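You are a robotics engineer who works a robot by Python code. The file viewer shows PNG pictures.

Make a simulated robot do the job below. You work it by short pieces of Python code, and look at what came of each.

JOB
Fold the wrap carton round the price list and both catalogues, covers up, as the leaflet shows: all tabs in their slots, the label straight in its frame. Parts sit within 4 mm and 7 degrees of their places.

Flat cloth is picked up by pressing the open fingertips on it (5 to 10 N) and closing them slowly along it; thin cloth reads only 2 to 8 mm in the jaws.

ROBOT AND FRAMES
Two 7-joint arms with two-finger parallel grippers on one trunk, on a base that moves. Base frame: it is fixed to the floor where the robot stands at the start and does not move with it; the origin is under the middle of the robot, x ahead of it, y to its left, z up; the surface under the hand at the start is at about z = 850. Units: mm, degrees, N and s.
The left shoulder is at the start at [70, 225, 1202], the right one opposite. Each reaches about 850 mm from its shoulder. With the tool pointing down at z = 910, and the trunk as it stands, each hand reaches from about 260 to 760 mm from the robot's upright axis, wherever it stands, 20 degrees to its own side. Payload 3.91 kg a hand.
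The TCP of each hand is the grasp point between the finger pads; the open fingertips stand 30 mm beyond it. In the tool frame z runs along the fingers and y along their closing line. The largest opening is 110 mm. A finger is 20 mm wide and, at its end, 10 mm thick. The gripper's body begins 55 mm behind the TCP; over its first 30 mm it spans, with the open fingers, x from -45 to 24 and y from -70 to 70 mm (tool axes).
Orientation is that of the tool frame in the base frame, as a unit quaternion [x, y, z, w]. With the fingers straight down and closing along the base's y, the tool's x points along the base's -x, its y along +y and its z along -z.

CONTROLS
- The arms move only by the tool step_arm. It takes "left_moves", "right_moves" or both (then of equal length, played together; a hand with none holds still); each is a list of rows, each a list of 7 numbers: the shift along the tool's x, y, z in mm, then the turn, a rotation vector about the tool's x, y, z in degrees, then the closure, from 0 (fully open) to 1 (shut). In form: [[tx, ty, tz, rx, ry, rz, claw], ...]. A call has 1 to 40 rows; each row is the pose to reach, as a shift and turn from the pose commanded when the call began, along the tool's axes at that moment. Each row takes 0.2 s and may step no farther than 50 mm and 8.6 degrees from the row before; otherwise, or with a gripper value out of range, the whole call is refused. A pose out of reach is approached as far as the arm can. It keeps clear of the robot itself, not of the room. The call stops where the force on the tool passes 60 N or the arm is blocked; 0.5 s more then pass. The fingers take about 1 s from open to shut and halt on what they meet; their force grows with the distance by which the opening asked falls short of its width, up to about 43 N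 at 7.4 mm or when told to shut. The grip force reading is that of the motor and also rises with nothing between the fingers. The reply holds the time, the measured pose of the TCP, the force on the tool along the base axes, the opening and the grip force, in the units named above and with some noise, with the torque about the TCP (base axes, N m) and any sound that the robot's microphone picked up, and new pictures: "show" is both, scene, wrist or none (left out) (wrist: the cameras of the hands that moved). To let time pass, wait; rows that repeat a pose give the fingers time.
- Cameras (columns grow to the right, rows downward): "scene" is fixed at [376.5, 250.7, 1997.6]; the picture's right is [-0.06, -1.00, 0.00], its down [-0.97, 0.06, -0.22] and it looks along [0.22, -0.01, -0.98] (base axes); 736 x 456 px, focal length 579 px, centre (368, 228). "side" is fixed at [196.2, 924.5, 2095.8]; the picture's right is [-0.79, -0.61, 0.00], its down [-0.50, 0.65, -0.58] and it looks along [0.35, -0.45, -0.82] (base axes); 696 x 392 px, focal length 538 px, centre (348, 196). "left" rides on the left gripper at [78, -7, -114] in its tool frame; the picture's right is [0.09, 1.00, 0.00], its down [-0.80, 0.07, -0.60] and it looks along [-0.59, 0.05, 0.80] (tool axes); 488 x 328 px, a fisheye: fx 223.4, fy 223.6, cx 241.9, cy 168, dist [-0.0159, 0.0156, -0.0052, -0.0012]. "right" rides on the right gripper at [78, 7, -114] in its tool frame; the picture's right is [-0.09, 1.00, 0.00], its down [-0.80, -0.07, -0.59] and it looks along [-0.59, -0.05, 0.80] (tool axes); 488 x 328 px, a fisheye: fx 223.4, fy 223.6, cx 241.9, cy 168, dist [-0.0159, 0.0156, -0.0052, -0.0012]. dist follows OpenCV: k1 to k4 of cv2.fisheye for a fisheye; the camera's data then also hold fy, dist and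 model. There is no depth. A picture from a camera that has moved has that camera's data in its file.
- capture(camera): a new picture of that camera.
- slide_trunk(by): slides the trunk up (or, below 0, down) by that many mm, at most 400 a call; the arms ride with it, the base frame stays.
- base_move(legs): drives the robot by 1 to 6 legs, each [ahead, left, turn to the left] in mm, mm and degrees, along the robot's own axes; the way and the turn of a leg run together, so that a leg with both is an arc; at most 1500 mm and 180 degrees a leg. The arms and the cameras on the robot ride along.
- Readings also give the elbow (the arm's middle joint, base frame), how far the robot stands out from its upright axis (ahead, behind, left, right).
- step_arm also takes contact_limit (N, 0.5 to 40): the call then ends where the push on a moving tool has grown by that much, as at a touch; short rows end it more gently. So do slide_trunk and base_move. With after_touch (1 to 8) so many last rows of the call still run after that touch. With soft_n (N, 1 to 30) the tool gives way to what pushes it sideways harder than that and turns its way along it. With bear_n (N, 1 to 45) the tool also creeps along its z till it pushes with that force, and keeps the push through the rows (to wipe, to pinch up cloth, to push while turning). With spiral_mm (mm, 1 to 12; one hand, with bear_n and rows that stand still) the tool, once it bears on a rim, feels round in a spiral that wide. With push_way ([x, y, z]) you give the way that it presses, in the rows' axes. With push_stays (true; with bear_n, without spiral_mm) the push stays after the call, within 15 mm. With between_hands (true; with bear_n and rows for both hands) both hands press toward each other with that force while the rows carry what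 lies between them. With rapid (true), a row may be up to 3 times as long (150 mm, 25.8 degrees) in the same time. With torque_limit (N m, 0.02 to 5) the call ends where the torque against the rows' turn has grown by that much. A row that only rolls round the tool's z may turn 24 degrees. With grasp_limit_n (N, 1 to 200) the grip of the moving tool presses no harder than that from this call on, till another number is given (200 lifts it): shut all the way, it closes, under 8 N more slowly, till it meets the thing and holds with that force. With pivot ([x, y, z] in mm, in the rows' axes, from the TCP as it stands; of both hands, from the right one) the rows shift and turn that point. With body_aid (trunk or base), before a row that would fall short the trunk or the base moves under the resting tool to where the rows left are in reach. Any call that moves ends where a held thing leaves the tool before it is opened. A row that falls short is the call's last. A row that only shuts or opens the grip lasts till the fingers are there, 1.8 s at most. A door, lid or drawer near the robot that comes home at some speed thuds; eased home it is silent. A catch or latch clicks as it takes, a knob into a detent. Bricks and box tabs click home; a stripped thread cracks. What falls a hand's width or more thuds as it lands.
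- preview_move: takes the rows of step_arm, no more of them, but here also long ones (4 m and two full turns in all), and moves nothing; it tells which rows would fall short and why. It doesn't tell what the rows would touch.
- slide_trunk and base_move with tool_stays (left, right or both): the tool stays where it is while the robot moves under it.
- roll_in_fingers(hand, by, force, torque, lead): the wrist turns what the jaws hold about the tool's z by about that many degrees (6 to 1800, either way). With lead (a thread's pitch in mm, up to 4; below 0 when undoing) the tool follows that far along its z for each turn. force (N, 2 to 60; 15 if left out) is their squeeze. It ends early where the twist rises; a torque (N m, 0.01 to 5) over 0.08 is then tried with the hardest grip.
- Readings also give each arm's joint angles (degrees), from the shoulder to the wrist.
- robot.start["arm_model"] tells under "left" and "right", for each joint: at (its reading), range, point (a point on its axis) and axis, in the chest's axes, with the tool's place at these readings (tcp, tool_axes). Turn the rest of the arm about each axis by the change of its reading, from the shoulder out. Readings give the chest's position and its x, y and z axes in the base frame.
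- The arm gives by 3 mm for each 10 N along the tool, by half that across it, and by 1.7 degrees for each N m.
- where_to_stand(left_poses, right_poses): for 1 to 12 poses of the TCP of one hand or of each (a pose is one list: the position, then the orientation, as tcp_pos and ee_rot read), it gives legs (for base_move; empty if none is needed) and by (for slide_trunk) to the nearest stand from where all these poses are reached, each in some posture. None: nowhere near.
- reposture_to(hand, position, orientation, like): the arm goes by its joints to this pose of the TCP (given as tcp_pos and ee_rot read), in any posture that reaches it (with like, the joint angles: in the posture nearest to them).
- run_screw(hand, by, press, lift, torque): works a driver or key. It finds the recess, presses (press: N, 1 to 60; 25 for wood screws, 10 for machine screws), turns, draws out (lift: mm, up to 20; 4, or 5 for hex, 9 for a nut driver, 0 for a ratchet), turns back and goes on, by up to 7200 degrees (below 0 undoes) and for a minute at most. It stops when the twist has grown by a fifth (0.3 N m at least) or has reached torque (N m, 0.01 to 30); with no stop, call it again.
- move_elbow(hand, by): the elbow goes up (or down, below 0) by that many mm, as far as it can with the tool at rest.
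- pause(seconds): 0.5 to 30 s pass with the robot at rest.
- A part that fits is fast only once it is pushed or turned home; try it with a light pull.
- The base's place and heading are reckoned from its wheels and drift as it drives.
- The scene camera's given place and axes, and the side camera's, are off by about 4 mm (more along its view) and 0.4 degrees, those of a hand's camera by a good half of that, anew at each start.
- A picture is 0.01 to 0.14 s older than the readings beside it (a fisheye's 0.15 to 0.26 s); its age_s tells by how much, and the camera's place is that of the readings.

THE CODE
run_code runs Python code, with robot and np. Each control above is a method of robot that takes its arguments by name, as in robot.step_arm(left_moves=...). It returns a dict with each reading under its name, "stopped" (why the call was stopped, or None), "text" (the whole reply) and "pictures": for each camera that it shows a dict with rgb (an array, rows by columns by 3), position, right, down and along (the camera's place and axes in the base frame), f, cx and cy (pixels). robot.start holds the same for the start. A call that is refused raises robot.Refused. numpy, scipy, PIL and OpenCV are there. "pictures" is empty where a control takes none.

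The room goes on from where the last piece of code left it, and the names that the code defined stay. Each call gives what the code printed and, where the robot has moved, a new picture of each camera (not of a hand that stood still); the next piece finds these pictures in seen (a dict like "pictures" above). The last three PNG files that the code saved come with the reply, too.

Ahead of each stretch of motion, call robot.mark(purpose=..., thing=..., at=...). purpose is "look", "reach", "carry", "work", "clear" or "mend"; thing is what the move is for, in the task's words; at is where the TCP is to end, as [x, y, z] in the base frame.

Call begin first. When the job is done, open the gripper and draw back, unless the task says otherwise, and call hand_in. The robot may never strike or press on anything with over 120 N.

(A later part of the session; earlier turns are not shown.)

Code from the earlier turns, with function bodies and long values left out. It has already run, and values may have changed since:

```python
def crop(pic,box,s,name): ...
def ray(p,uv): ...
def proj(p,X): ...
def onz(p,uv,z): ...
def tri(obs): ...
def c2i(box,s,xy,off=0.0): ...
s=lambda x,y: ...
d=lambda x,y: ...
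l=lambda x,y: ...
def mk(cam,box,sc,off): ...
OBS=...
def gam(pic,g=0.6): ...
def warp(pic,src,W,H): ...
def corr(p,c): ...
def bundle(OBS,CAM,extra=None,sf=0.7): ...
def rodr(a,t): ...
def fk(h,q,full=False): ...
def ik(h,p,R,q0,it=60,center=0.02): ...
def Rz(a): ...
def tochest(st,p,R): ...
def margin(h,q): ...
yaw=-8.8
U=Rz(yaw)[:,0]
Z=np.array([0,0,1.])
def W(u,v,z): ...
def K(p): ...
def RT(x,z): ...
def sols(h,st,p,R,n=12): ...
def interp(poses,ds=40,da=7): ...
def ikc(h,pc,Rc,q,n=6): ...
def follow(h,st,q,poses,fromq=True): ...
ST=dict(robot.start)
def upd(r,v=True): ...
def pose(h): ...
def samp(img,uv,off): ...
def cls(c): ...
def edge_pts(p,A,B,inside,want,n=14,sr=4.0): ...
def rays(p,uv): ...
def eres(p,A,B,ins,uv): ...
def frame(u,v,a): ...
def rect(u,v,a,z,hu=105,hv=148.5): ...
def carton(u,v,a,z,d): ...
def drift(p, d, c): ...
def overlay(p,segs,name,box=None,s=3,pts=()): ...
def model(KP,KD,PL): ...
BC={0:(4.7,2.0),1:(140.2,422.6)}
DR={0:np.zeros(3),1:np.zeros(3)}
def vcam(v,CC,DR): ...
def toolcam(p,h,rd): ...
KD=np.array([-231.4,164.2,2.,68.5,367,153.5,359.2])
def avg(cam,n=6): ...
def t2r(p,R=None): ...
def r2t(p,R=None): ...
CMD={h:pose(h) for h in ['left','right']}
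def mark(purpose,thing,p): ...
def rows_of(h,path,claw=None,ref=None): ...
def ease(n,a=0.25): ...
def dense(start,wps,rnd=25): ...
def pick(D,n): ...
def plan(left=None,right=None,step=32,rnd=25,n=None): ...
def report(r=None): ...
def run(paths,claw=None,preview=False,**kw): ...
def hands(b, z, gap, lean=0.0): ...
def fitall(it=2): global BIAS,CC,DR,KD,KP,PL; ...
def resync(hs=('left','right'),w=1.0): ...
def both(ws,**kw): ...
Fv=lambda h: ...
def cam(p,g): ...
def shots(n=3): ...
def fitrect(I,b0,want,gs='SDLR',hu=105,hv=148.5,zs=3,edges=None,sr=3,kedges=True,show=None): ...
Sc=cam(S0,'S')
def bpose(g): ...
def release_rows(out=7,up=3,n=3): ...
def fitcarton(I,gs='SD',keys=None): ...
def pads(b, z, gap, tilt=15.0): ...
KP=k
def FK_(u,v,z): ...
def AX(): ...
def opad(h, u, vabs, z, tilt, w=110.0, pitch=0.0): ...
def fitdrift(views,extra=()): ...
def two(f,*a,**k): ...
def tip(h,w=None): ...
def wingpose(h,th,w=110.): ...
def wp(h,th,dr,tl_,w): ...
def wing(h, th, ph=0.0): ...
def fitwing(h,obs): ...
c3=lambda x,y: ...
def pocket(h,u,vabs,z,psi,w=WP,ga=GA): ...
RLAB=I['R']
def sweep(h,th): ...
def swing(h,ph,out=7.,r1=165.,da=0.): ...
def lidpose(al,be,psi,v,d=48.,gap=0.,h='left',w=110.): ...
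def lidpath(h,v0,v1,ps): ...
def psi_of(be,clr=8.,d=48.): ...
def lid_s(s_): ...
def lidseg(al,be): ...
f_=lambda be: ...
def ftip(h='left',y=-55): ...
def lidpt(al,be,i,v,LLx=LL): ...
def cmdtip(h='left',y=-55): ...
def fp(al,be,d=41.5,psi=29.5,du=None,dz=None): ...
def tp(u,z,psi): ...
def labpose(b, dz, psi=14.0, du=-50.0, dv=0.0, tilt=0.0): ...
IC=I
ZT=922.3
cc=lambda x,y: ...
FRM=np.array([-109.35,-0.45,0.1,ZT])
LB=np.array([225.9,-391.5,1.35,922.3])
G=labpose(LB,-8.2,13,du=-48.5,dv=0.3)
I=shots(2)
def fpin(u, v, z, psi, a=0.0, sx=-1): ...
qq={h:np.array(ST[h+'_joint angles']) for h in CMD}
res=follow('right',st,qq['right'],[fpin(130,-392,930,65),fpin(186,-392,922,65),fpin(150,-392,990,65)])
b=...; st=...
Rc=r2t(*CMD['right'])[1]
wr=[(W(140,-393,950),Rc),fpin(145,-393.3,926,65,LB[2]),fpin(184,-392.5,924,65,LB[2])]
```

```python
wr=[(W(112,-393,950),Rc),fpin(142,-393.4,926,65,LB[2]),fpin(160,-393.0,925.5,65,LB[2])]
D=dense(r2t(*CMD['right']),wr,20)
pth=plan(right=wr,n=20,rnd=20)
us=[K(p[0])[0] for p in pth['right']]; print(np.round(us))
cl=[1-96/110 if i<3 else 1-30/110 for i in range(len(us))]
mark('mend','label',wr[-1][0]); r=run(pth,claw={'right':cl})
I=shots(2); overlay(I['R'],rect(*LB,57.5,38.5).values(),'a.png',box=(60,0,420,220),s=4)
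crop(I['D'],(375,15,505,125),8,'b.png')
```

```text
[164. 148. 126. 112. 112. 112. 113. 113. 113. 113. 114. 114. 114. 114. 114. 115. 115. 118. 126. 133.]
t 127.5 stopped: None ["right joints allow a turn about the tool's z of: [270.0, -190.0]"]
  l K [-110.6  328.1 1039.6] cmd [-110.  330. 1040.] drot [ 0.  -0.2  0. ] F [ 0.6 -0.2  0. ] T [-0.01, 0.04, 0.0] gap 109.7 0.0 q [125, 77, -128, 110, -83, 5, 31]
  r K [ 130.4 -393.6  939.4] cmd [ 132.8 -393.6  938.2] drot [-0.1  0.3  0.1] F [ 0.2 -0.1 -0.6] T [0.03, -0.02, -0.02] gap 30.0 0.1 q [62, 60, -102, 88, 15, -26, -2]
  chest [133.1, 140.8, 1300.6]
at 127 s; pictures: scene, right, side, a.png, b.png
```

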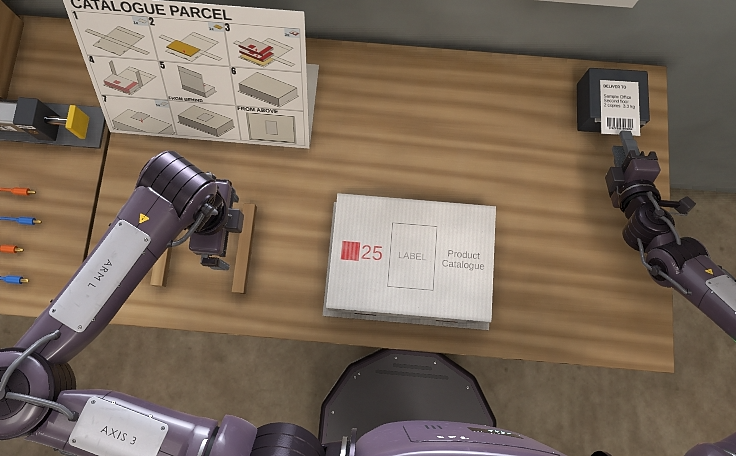

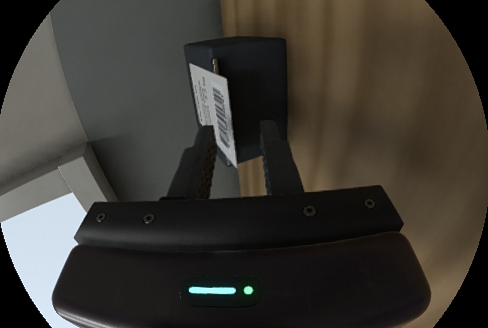

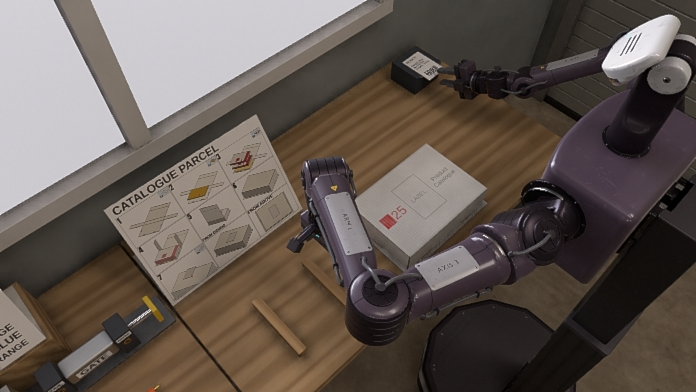

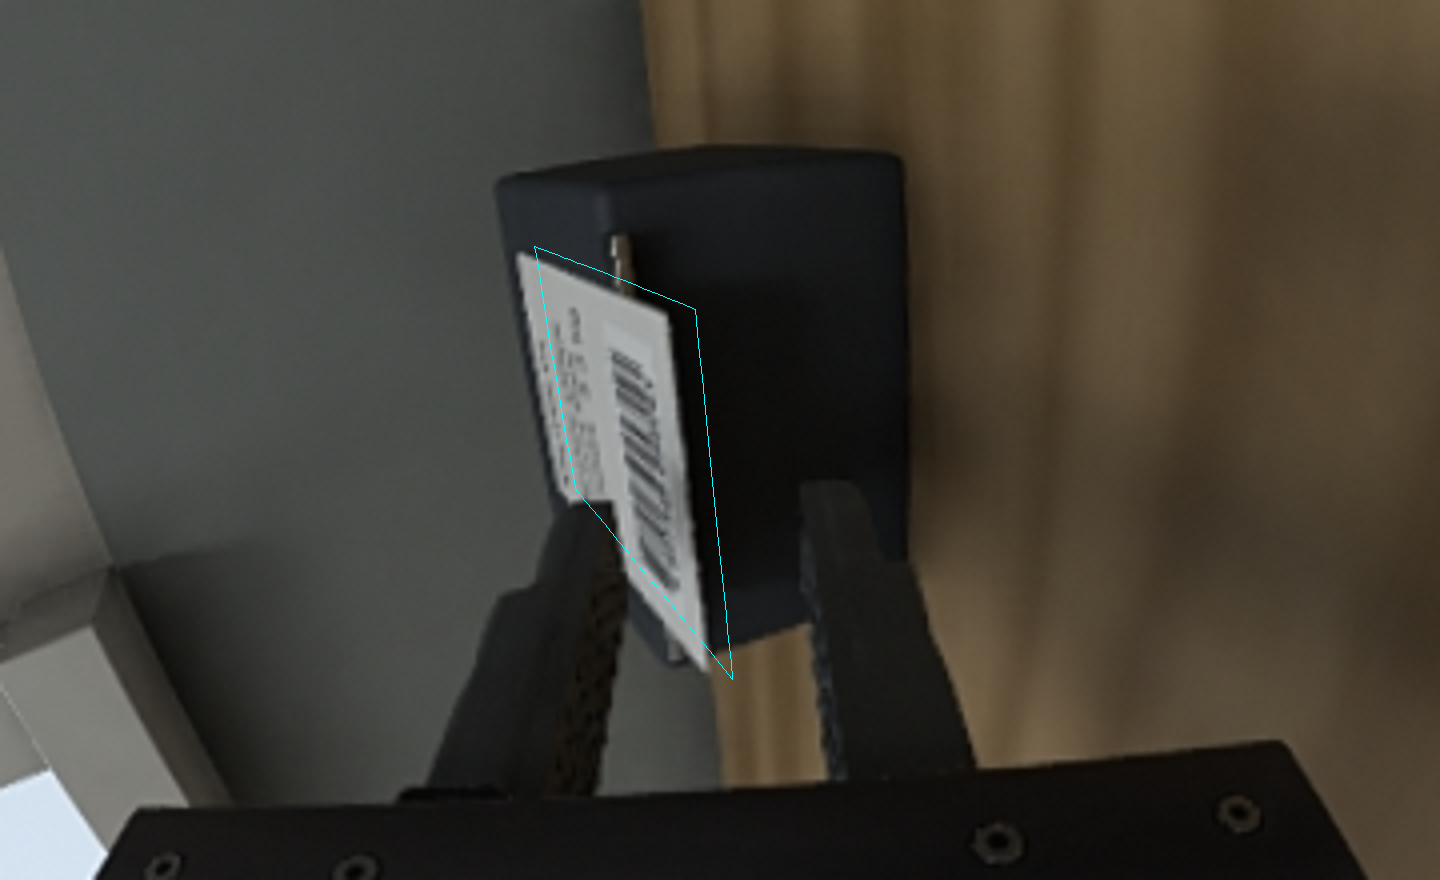

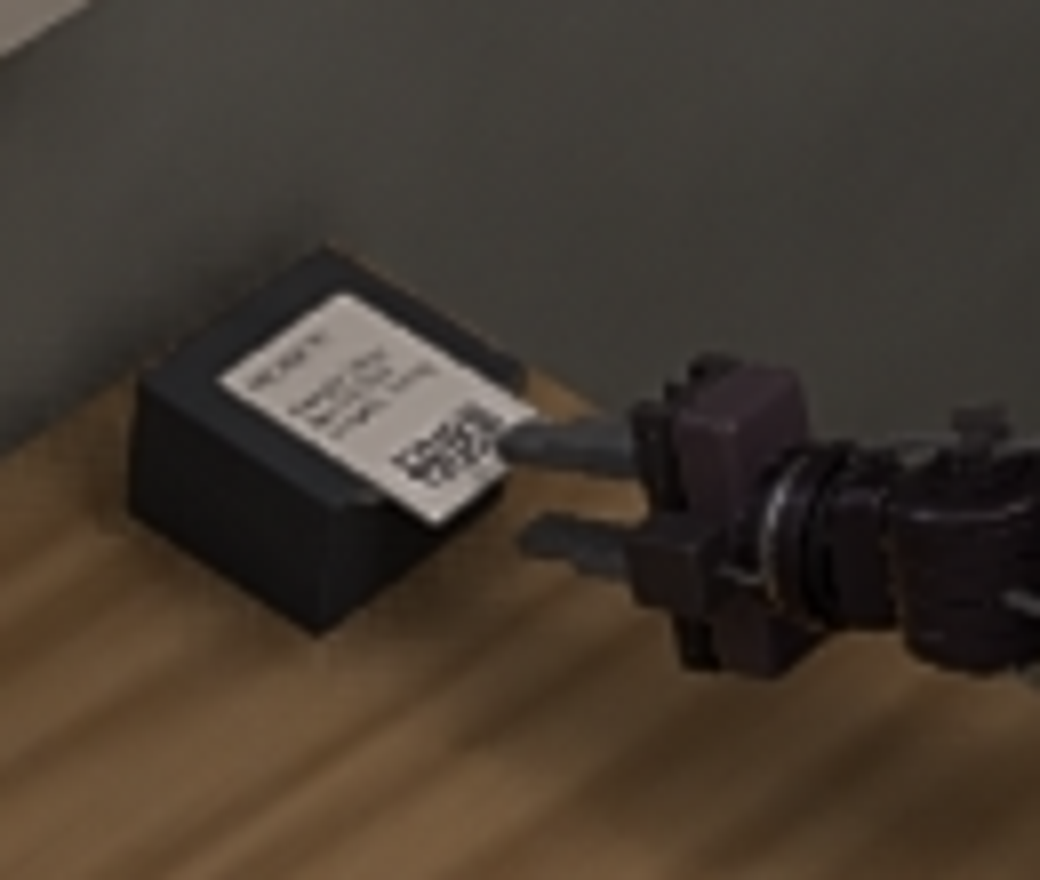

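```python
c4=lambda x,y:c2i((60,0),4,(x,y),.5)
for a,b in [((666,313),(861,623)),((709,672),(418,659))]:
    X_,e=tri([(I['R'],c4(*a)),(IC['R'],cc(*b))]); print(K(X_),e)
X_,e=tri([(I['R'],c4(709,672)),(RLAB,c3(361,222))]); print(K(X_),e)
X_,e=tri([(I['R'],c4(516,252)),(Sc,OBS['lb_br'][0][1])]); print(K(X_),e)
X_,e=tri([(I['R'],c4(666,313)),(Sc,OBS['lb_fr'][0][1])]); print(K(X_),e)
X_,e=tri([(I['R'],c4(620,236)),(IC['R'],cc(920,481))]); print('lip',K(X_),e)
X_,e=tri([(I['R'],c4(902,157)),(IC['R'],cc(970,428))]); print(K(onz(I['R'],c4(903,157),850)))
print(ftip('right',15),ftip('right',-15))
```

```text
[ 170.8 -431.   926.9] [0.3, 0.3]
[ 169.2 -356.1  926.8] [0.8, 0.8]
[ 168.1 -356.2  926.6] [1.3, 1.3]
[ 281.8 -428.   927.9] [0.8, 0.8]
[ 168.  -430.9  927. ] [1.4, 1.4]
lip [ 194.5 -441.5  925.6] [0.4, 0.4]
[ 211.3 -450.   850. ]
[ 151.1 -393.1  913. ] [ 163.9 -392.7  940.1]
at 127 s; pictures: none, as the robot has not moved
```

```python
resync(['right'],w=.8)
G=fpin(187,-392.8,929,65,LB[2]); mark('reach','label',G[0])
r=run(plan(right=[G],n=4,rnd=0)); print(ftip('right',0))
I=shots(2); overlay(dict(I['R'],rgb=gam(I['R'],.7)),rect(*LB[:3],926.8,57,38).values(),'a.png',box=(120,20,340,200),s=6)
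```

```text
t 128.5 stopped: None ["right joints allow a turn about the tool's z of: [280.0, -200.0]"]
  l K [-110.6  328.  1039.7] cmd [-110.  330. 1040.] drot [ 0.  -0.2  0. ] F [ 0.2 -0.8  0.3] T [-0.02, 0.01, 0.01] gap 109.7 0.1 q [125, 77, -128, 110, -83, 5, 31]
  r K [ 160.7 -394.   940.9] cmd [ 159.8 -393.4  941.7] drot [-0.  -0.5  0.1] F [-0.2  0.4  0.3] T [-0.04, 0.01, -0.01] gap 30.0 0.1 q [63, 56, -100, 82, 12, -24, 0]
  chest [133.2, 140.8, 1300.6]
[ 188.  -393.3  928.4]
at 129 s; pictures: scene, right, side, a.png
```

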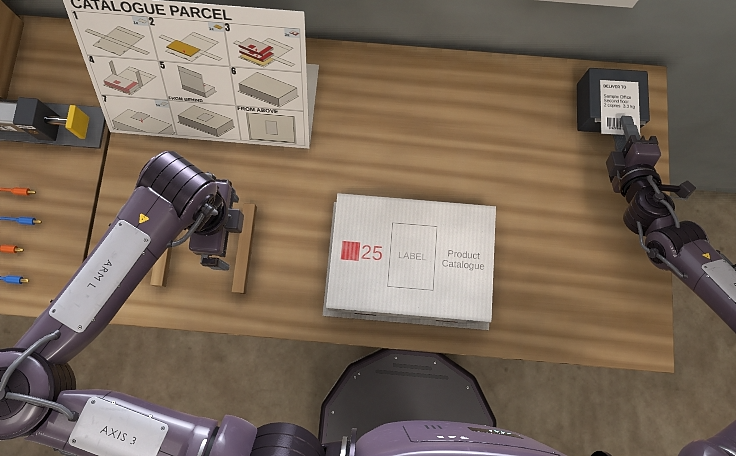

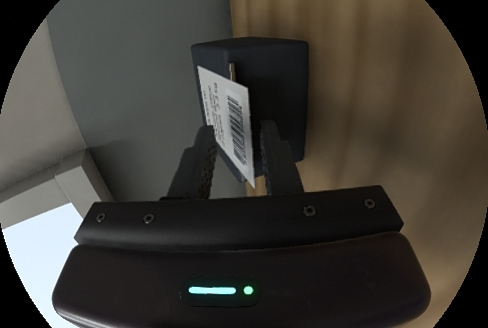

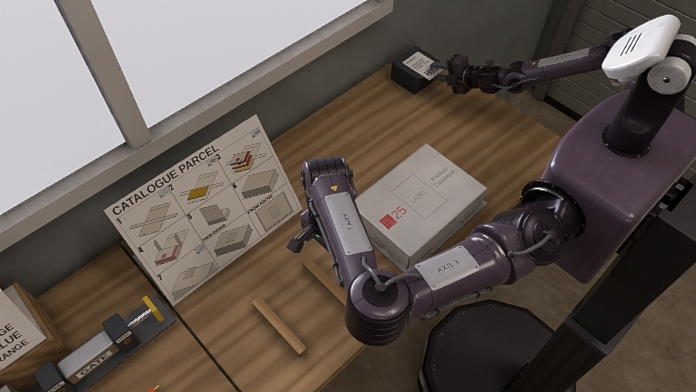

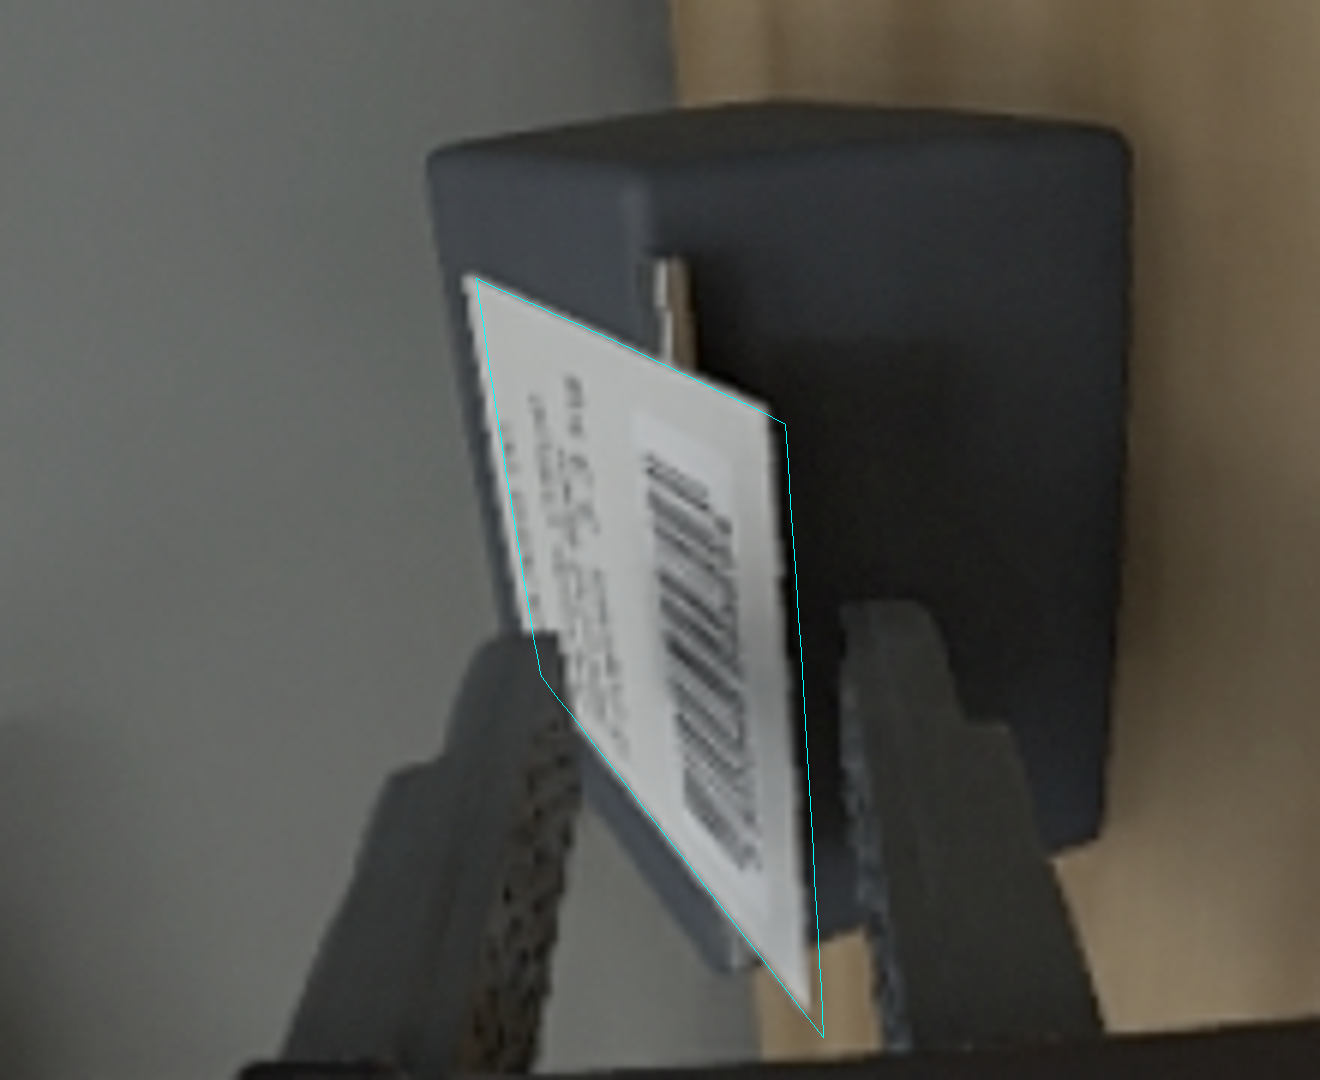

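```python
G=fpin(187.5,-392.6,931,65,LB[2]); mark('reach','label',G[0])
r=run({'right':[G]},claw={'right':[1.0]},grasp_limit_n=20); print(ftip('right',0))
I=shots(2); overlay(dict(I['R'],rgb=gam(I['R'],.7)),rect(*LB[:3],926.8,57,38).values(),'a.png',box=(120,20,340,200),s=6)
crop(I['D'],(375,15,475,105),10,'b.png')
```

```text
t 130.4 stopped: None ["right joints allow a turn about the tool's z of: [280.0, -200.0]"]
  l K [-110.9  328.3 1039.8] cmd [-110.  330. 1040.] drot [-0.1 -0.1  0. ] F [-0.9  0.2 -0.1] T [0.01, 0.02, 0.01] gap 109.7 0.1 q [125, 77, -128, 110, -83, 5, 31]
  r K [ 161.4 -393.4  945.6] cmd [ 160.3 -393.2  943.7] drot [-0.  -0.5  0.1] F [ 1.6 -0.8  2.8] T [0.04, -0.14, 0.04] gap 0.0 30.8 q [63, 56, -100, 82, 12, -24, 0]
  chest [132.9, 141.0, 1300.7]
[ 188.7 -392.7  933.1]
at 130 s; pictures: scene, right, side, a.png, b.png
```

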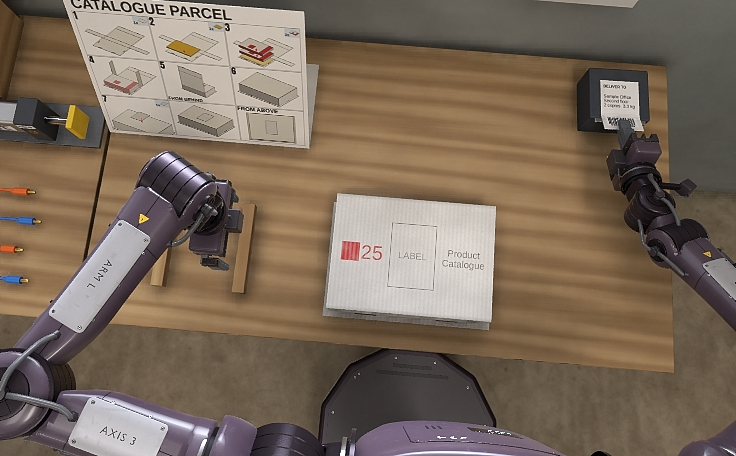

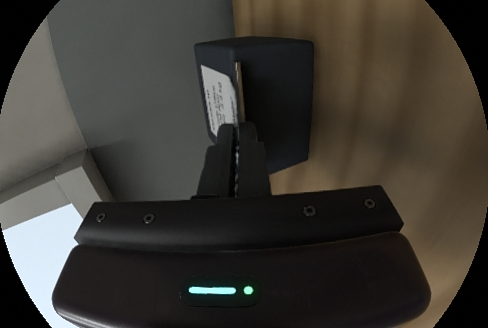

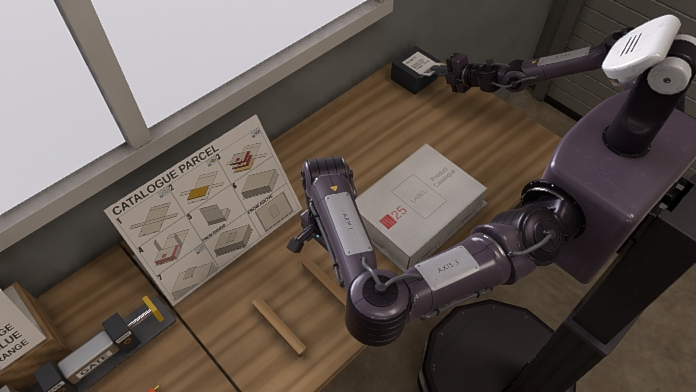

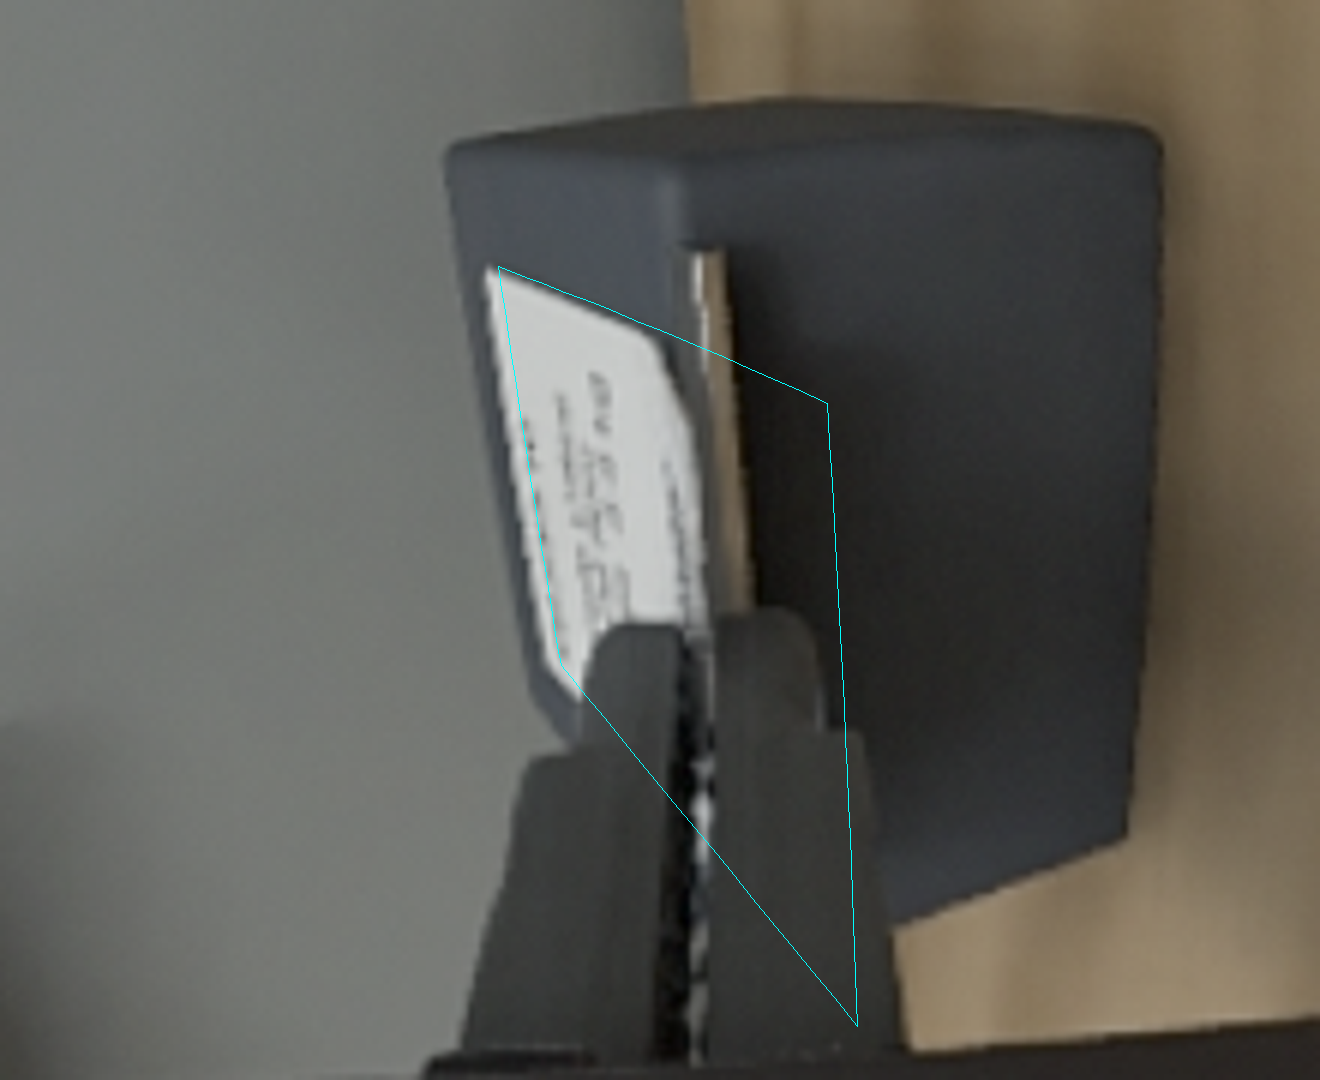

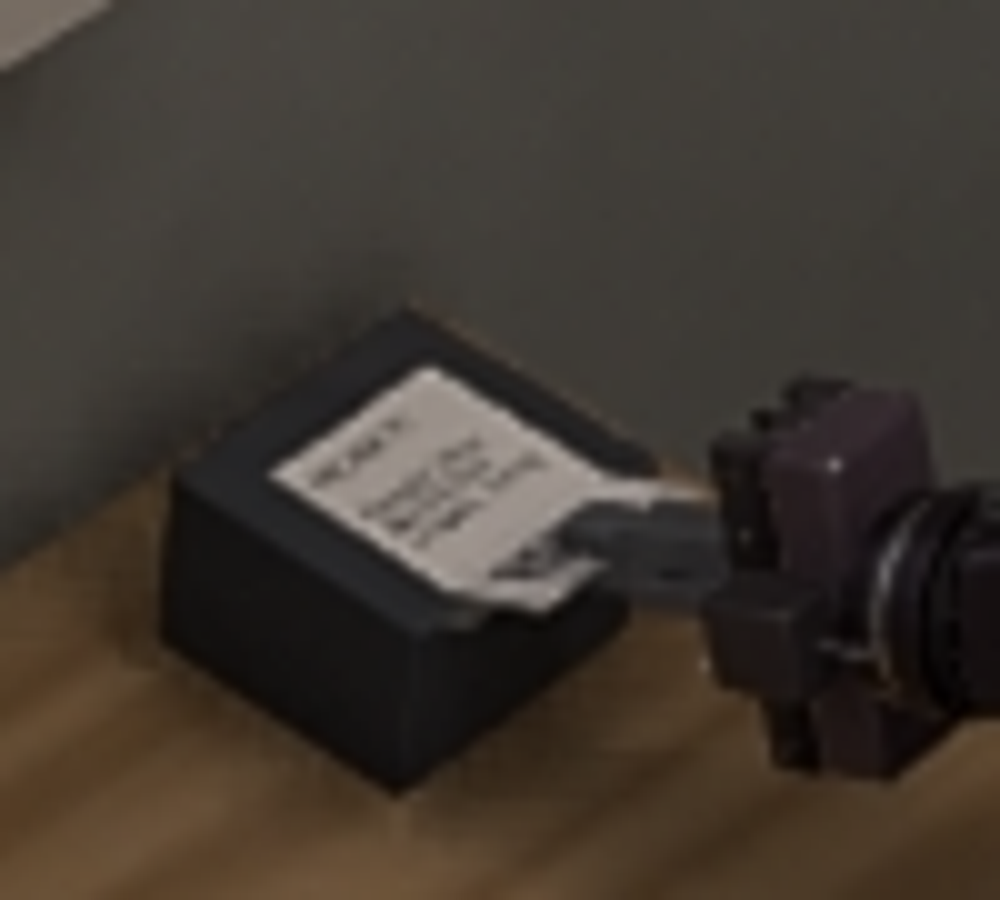

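```python
wr=[fpin(207,-392.2,988,62,LB[2]),fpin(207,-392.2,1015,62,LB[2])]
mark('carry','label',wr[-1][0])
r=run(plan(right=wr,n=12,rnd=14)); print(ftip('right',0))
I=shots(2); crop(gam(I['R'],.7),(120,0,380,200),5,'a.png')
crop(I['D'],(375,5,475,105),10,'b.png'); crop(I['S'],(560,40,700,170),8,'c.png')
```

```text
t 133.2 stopped: None ["right joints allow a turn about the tool's z of: [280.0, -200.0]"]
  l K [-110.7  328.  1039.8] cmd [-110.  330. 1040.] drot [ 0.  -0.2  0. ] F [-0.1  0.3 -1. ] T [-0.01, -0.0, 0.0] gap 109.7 0.1 q [125, 77, -128, 110, -83, 5, 31]
  r K [ 181.9 -393.1 1028.6] cmd [ 180.5 -392.8 1029.1] drot [-0.2 -0.5  0.2] F [-0.2  0.2 -0.3] T [0.02, 0.0, 0.01] gap 0.0 31.7 q [73, 60, -95, 88, -6, -26, 4]
  chest [131.6, 141.1, 1302.3]
[ 208.5 -392.4 1014.8]
at 133 s; pictures: scene, right, side, a.png, b.png, c.png
```

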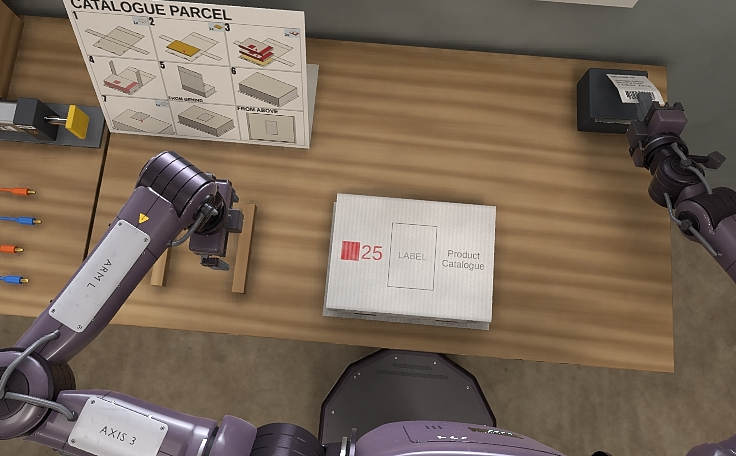

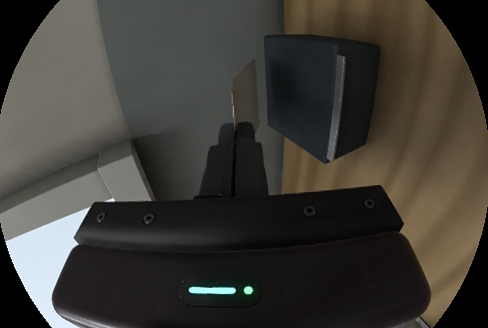

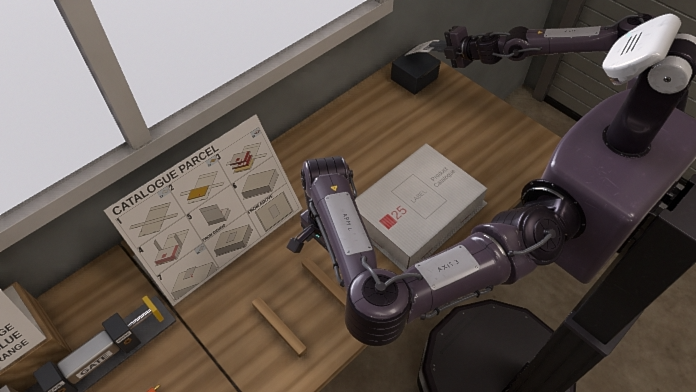

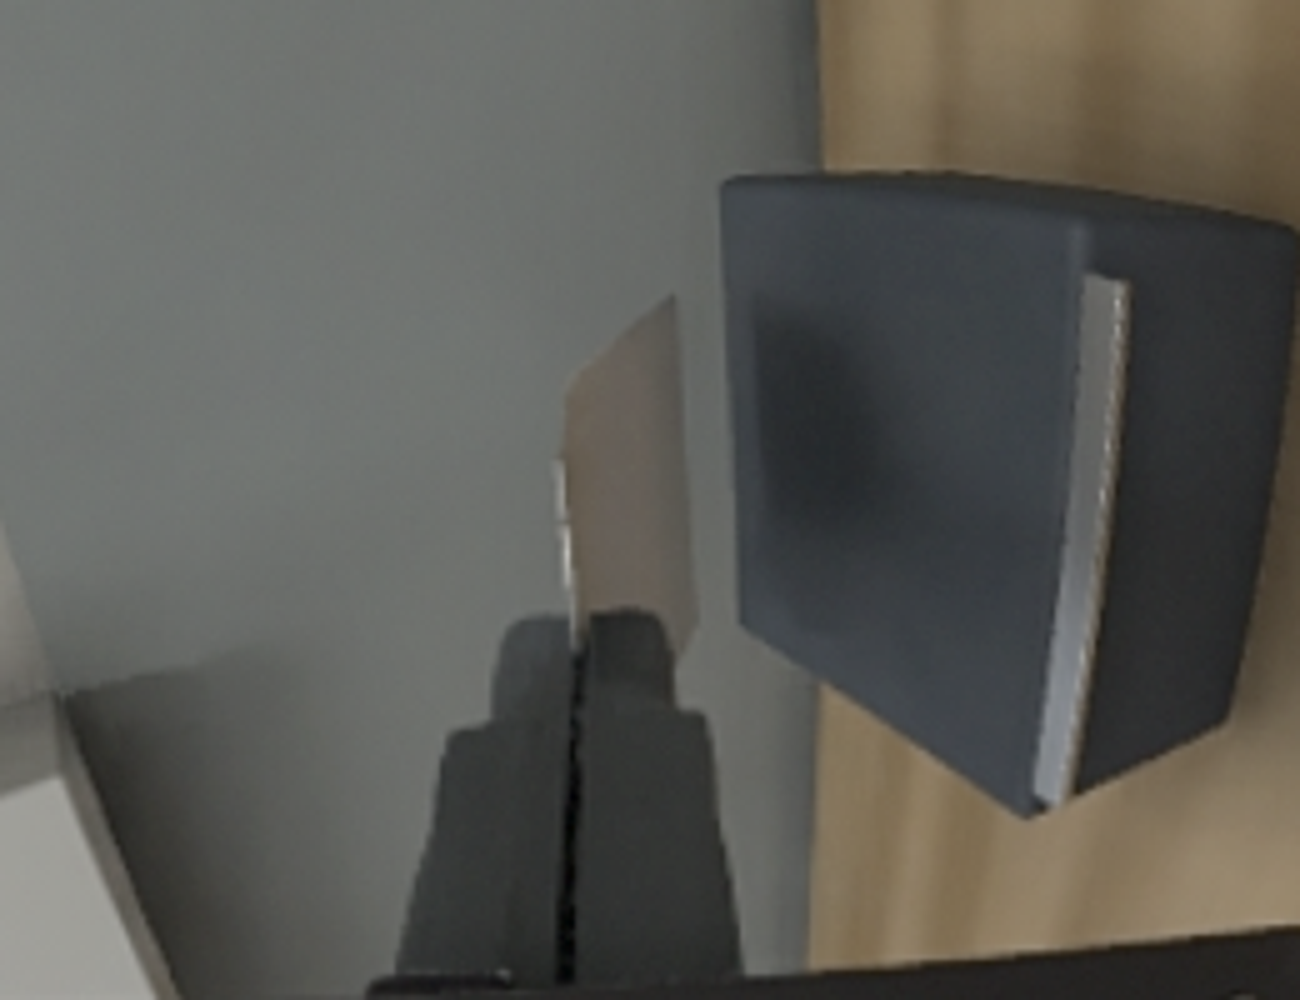

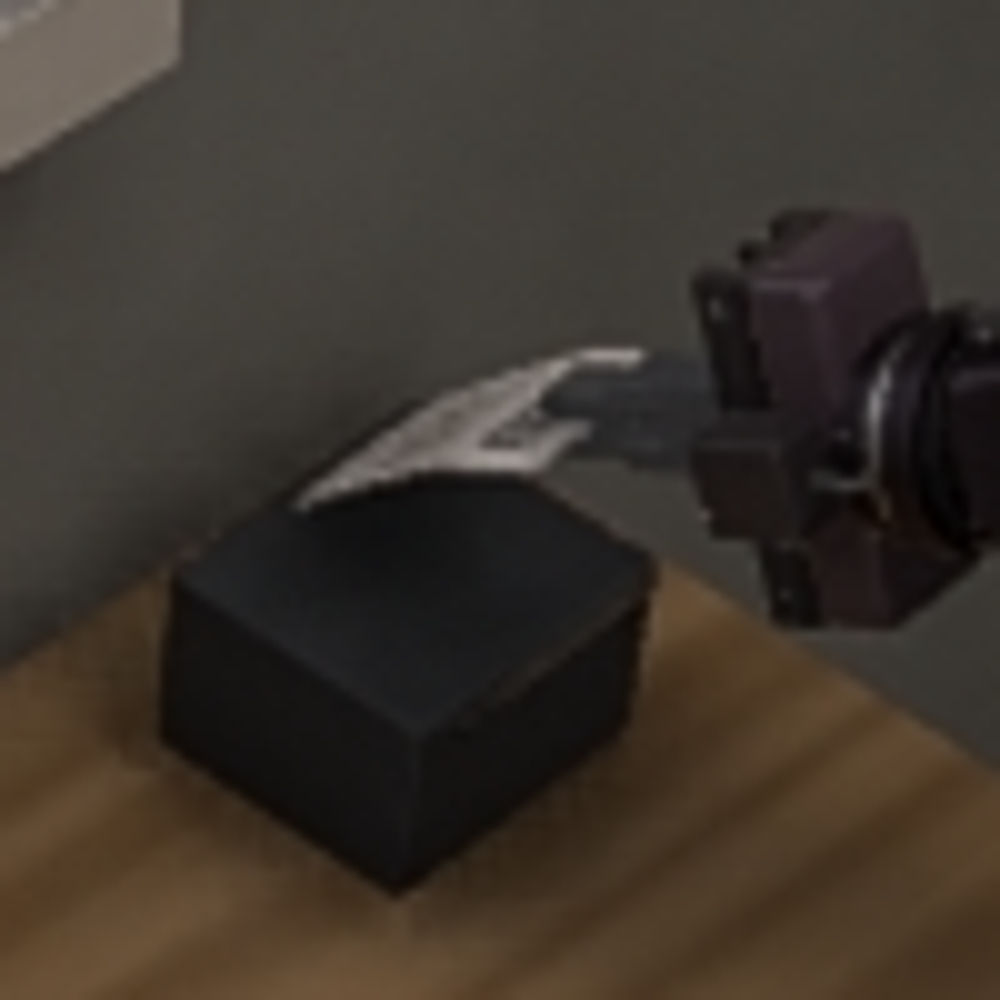

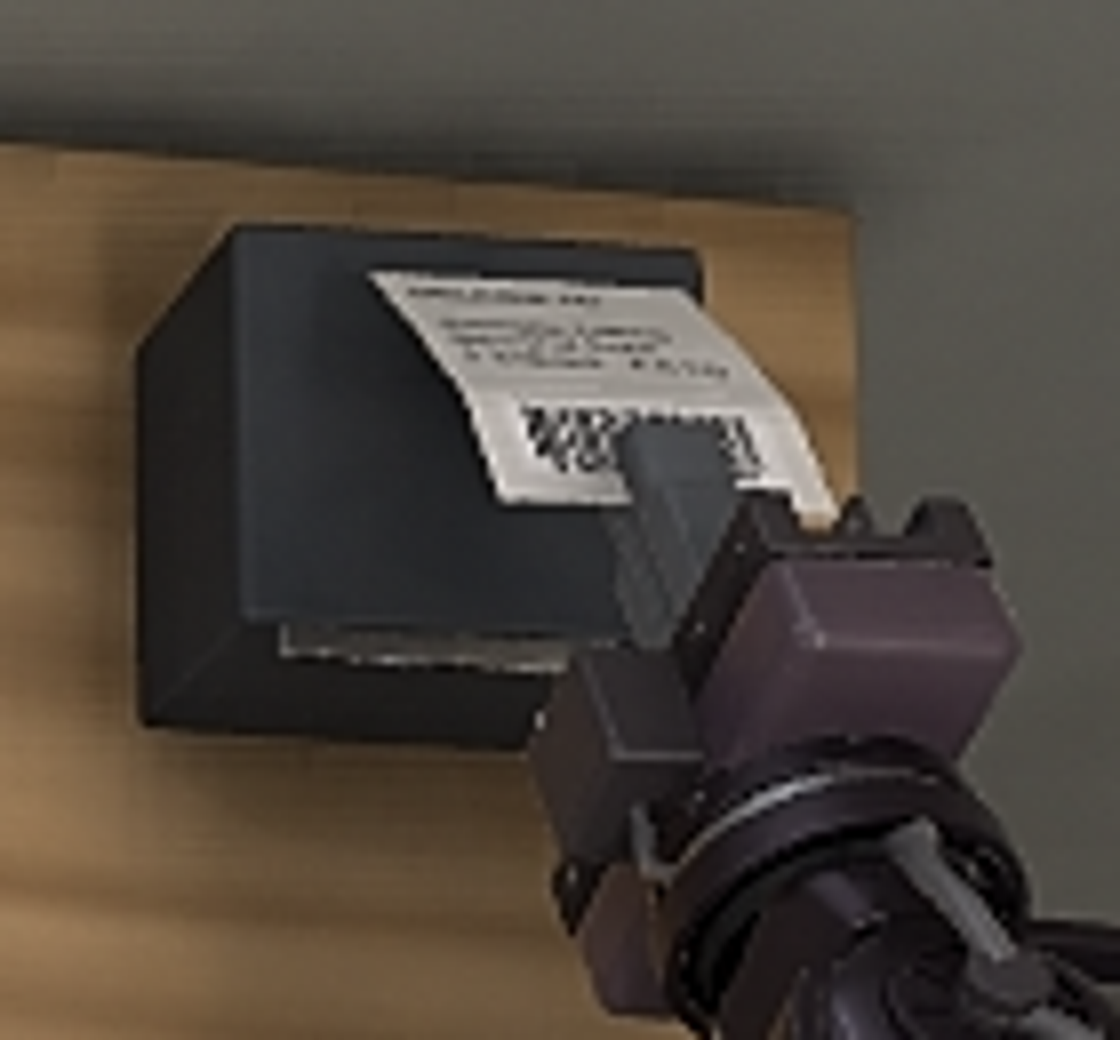

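```python
print(K(tri([(I['S'],c2i((560,40),8,(368,271))),(I['D'],c2i((375,5),10,(297,510)))])[0]),K(tri([(I['S'],c2i((560,40),8,(686,289))),(I['R'],c2i((120,0),5,(674,294),.5))])[0]))
mark('carry','label',fpin(-140,0,1005,72)[0])
r=upd(robot.base_move(legs=[[-115.,100.,0.]]),False)
print(ST['robot x, y, heading'],r['stopped'])
xy=np.array(ST['robot x, y, heading'][:2]); BC[3]=tuple(xy)
DR[3]=np.r_[DR[2][:2]+(xy-BC[2])*0.04,DR[2][2]]; BI=3
resync(); report(r)
RAW={g:avg(c,3) for g,c in zip('SDLR',['scene','side','left','right'])}
LID=rect(-109.5,-0.4,0.1,ZT,110.3,153)
for g,n in zip('LR','ab'): overlay(cam(RAW[g],g),[carton(*KP,KD)[k] for k in('f','sL','sR')]+list(LID.values()),n+'.png',box=(0,0,488,240),s=3)
I={g:cam(RAW[g],g) for g in RAW}
```

```text
[ 277.1 -351.4  954.5] [ 280.5 -428.3  957. ]
[35.7, 250.0, -9.2] None
t 135.1 stopped: None []
  l K [-225.8  430.1 1040.9] cmd [-225.8  430.1 1040.9] drot [-0. -0. -0.] F [ 0.3  0.3 -0.1] T [0.0, 0.0, -0.03] gap 109.7 0.0 q [125, 77, -128, 110, -83, 5, 31]
  r K [  65.9 -291.5 1030.4] cmd [  65.9 -291.5 1030.4] drot [ 0. -0.  0.] F [ 0.3 -0.4 -0.3] T [0.02, 0.03, 0.01] gap 0.0 31.2 q [73, 60, -94, 88, -7, -25, 4]
  chest [36.5, 253.8, 1302.2]
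at 135 s; pictures: scene, right, left, side, a.png, b.png
```

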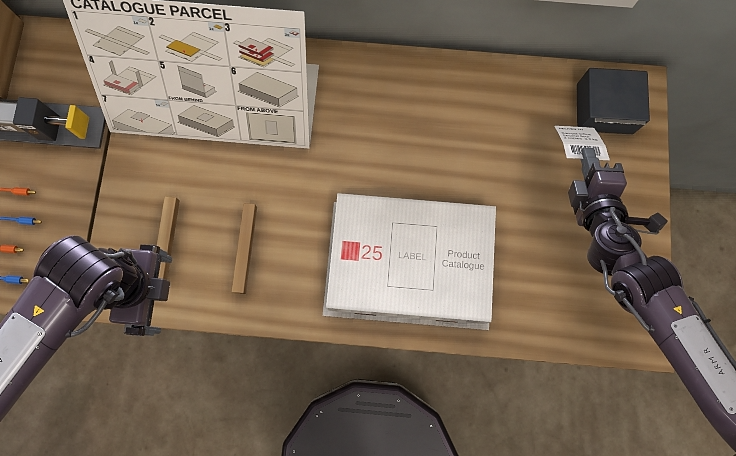

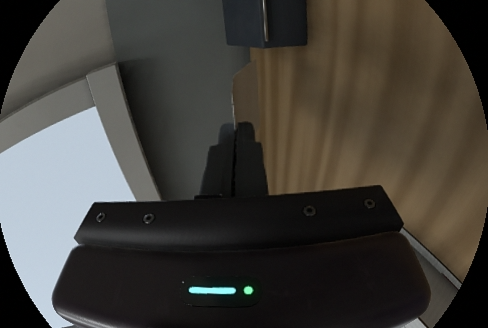

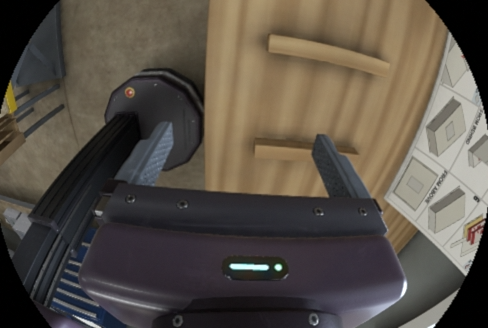

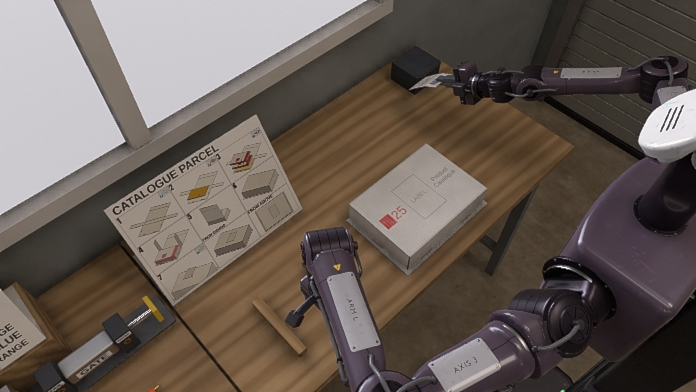

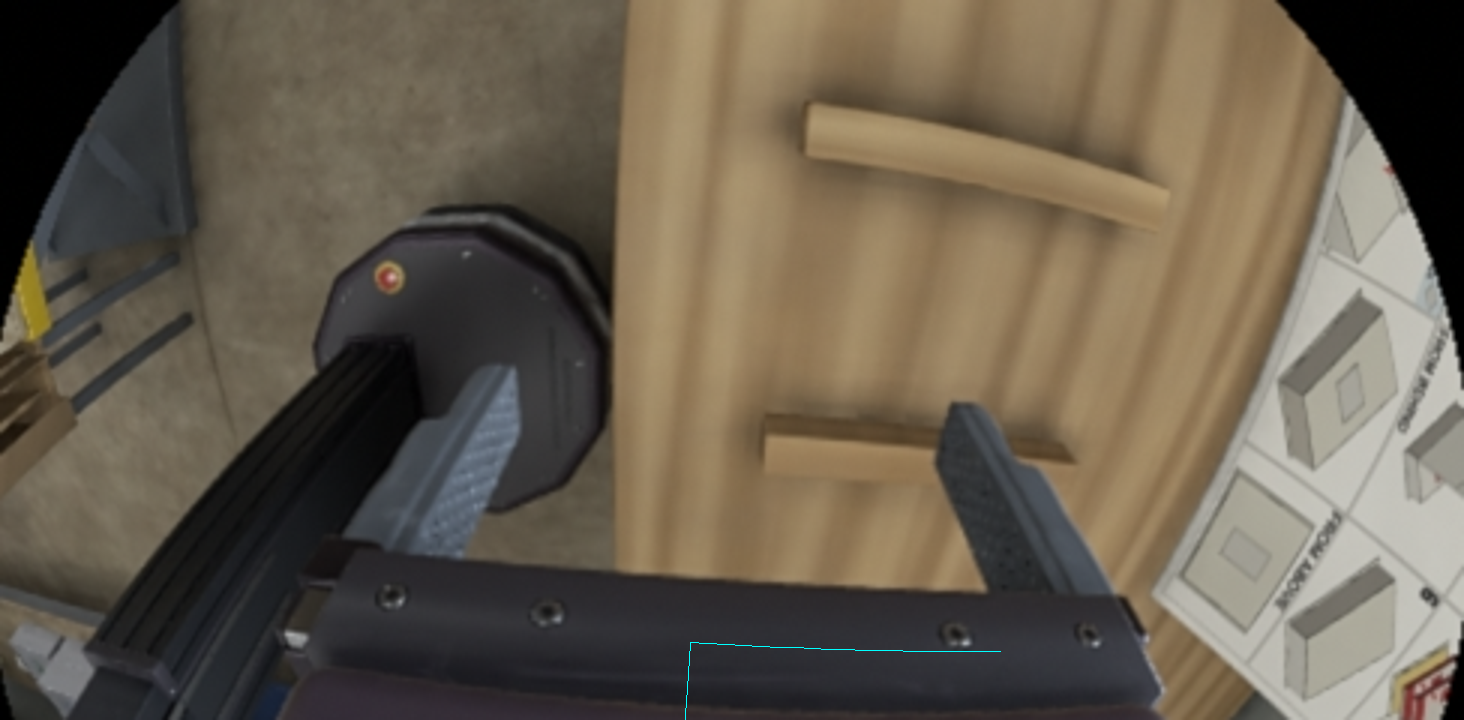

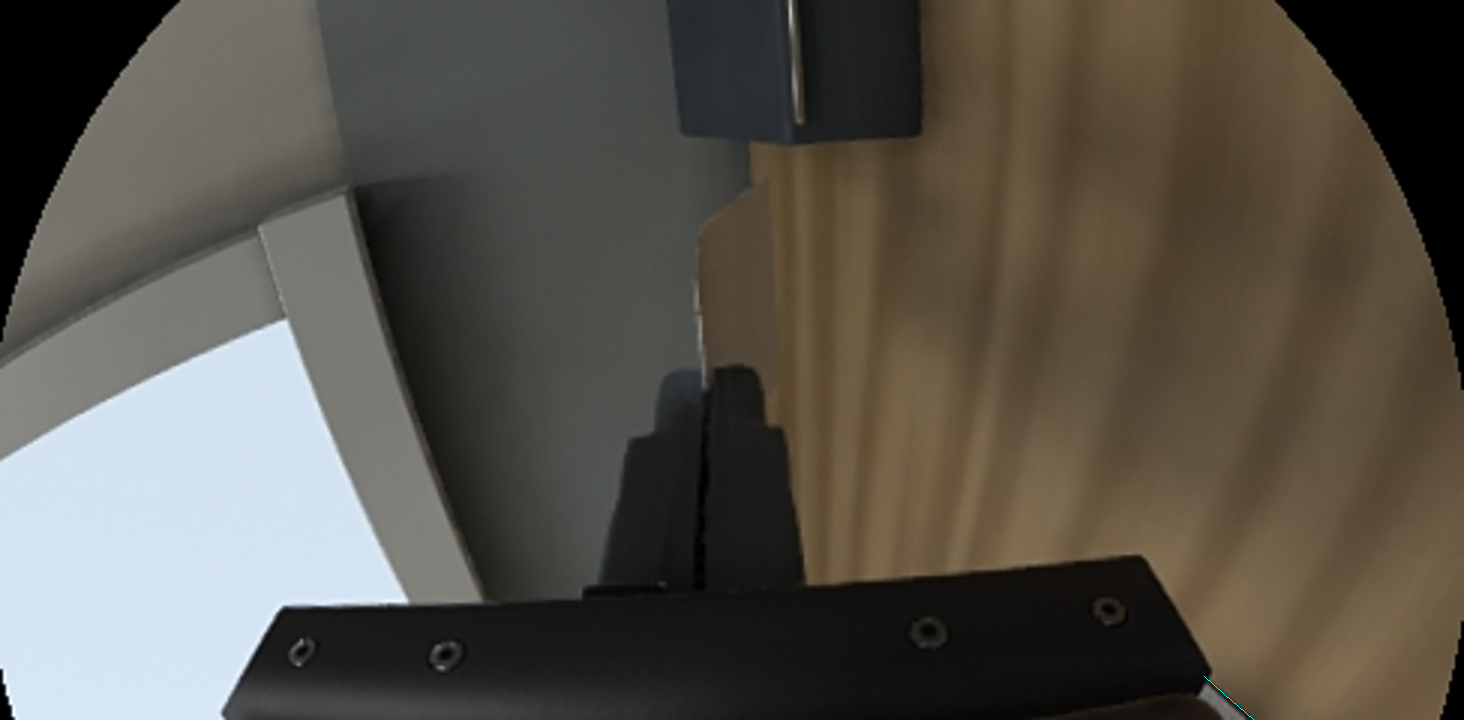

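```python
wr=[fpin(-134,-1,986,74,0.)]
wl=[(W(-60,125,1005),RT(U,-Z))]
pth=plan(left=wl,right=wr,step=28,rnd=0); print(len(pth['left']))
pv=run({'left':pth['left']+[wl[0],(W(-64,0,985),RT(U,-Z)),(W(-64,0,953),RT(U,-Z)),(W(-64,0,953),RT(U,-Z)),(W(-160,0,953),RT(U,-Z))],
        'right':pth['right']+[fpin(-150,0,938,74)]*3+[fpin(-200,0,945,74),fpin(-215,-230,1000,50)]},preview=True)
if 'every row' in pv['text']:
    mark('carry','label',wr[-1][0]); r=run(pth,claw={'left':1-30/110})
    RAW={g:avg(c,3) for g,c in zip('SDLR',['scene','side','left','right'])}
    FR=rect(*FRM,60.85,42.6)
    for g,n in zip('LR','ab'): overlay(cam(RAW[g],g),[carton(*KP,KD)[k] for k in('sL','sR')]+list(LID.values())+list(FR.values()),n+'.png',box=(0,0,488,240),s=3)
    crop(RAW['S'],(360,195,470,305),9,'c.png')
```

```text
17
right hand would fall short: row 22 (row 22: joint 4 at its end (1 is at the shoulder); short by 23.0 mm and 2.0 degrees; the last pose is in reach with the trunk moved by 50.0 mm; with body_aid the robot looks for a place from which the rows are in reach)
at 135 s; pictures: scene, side
```

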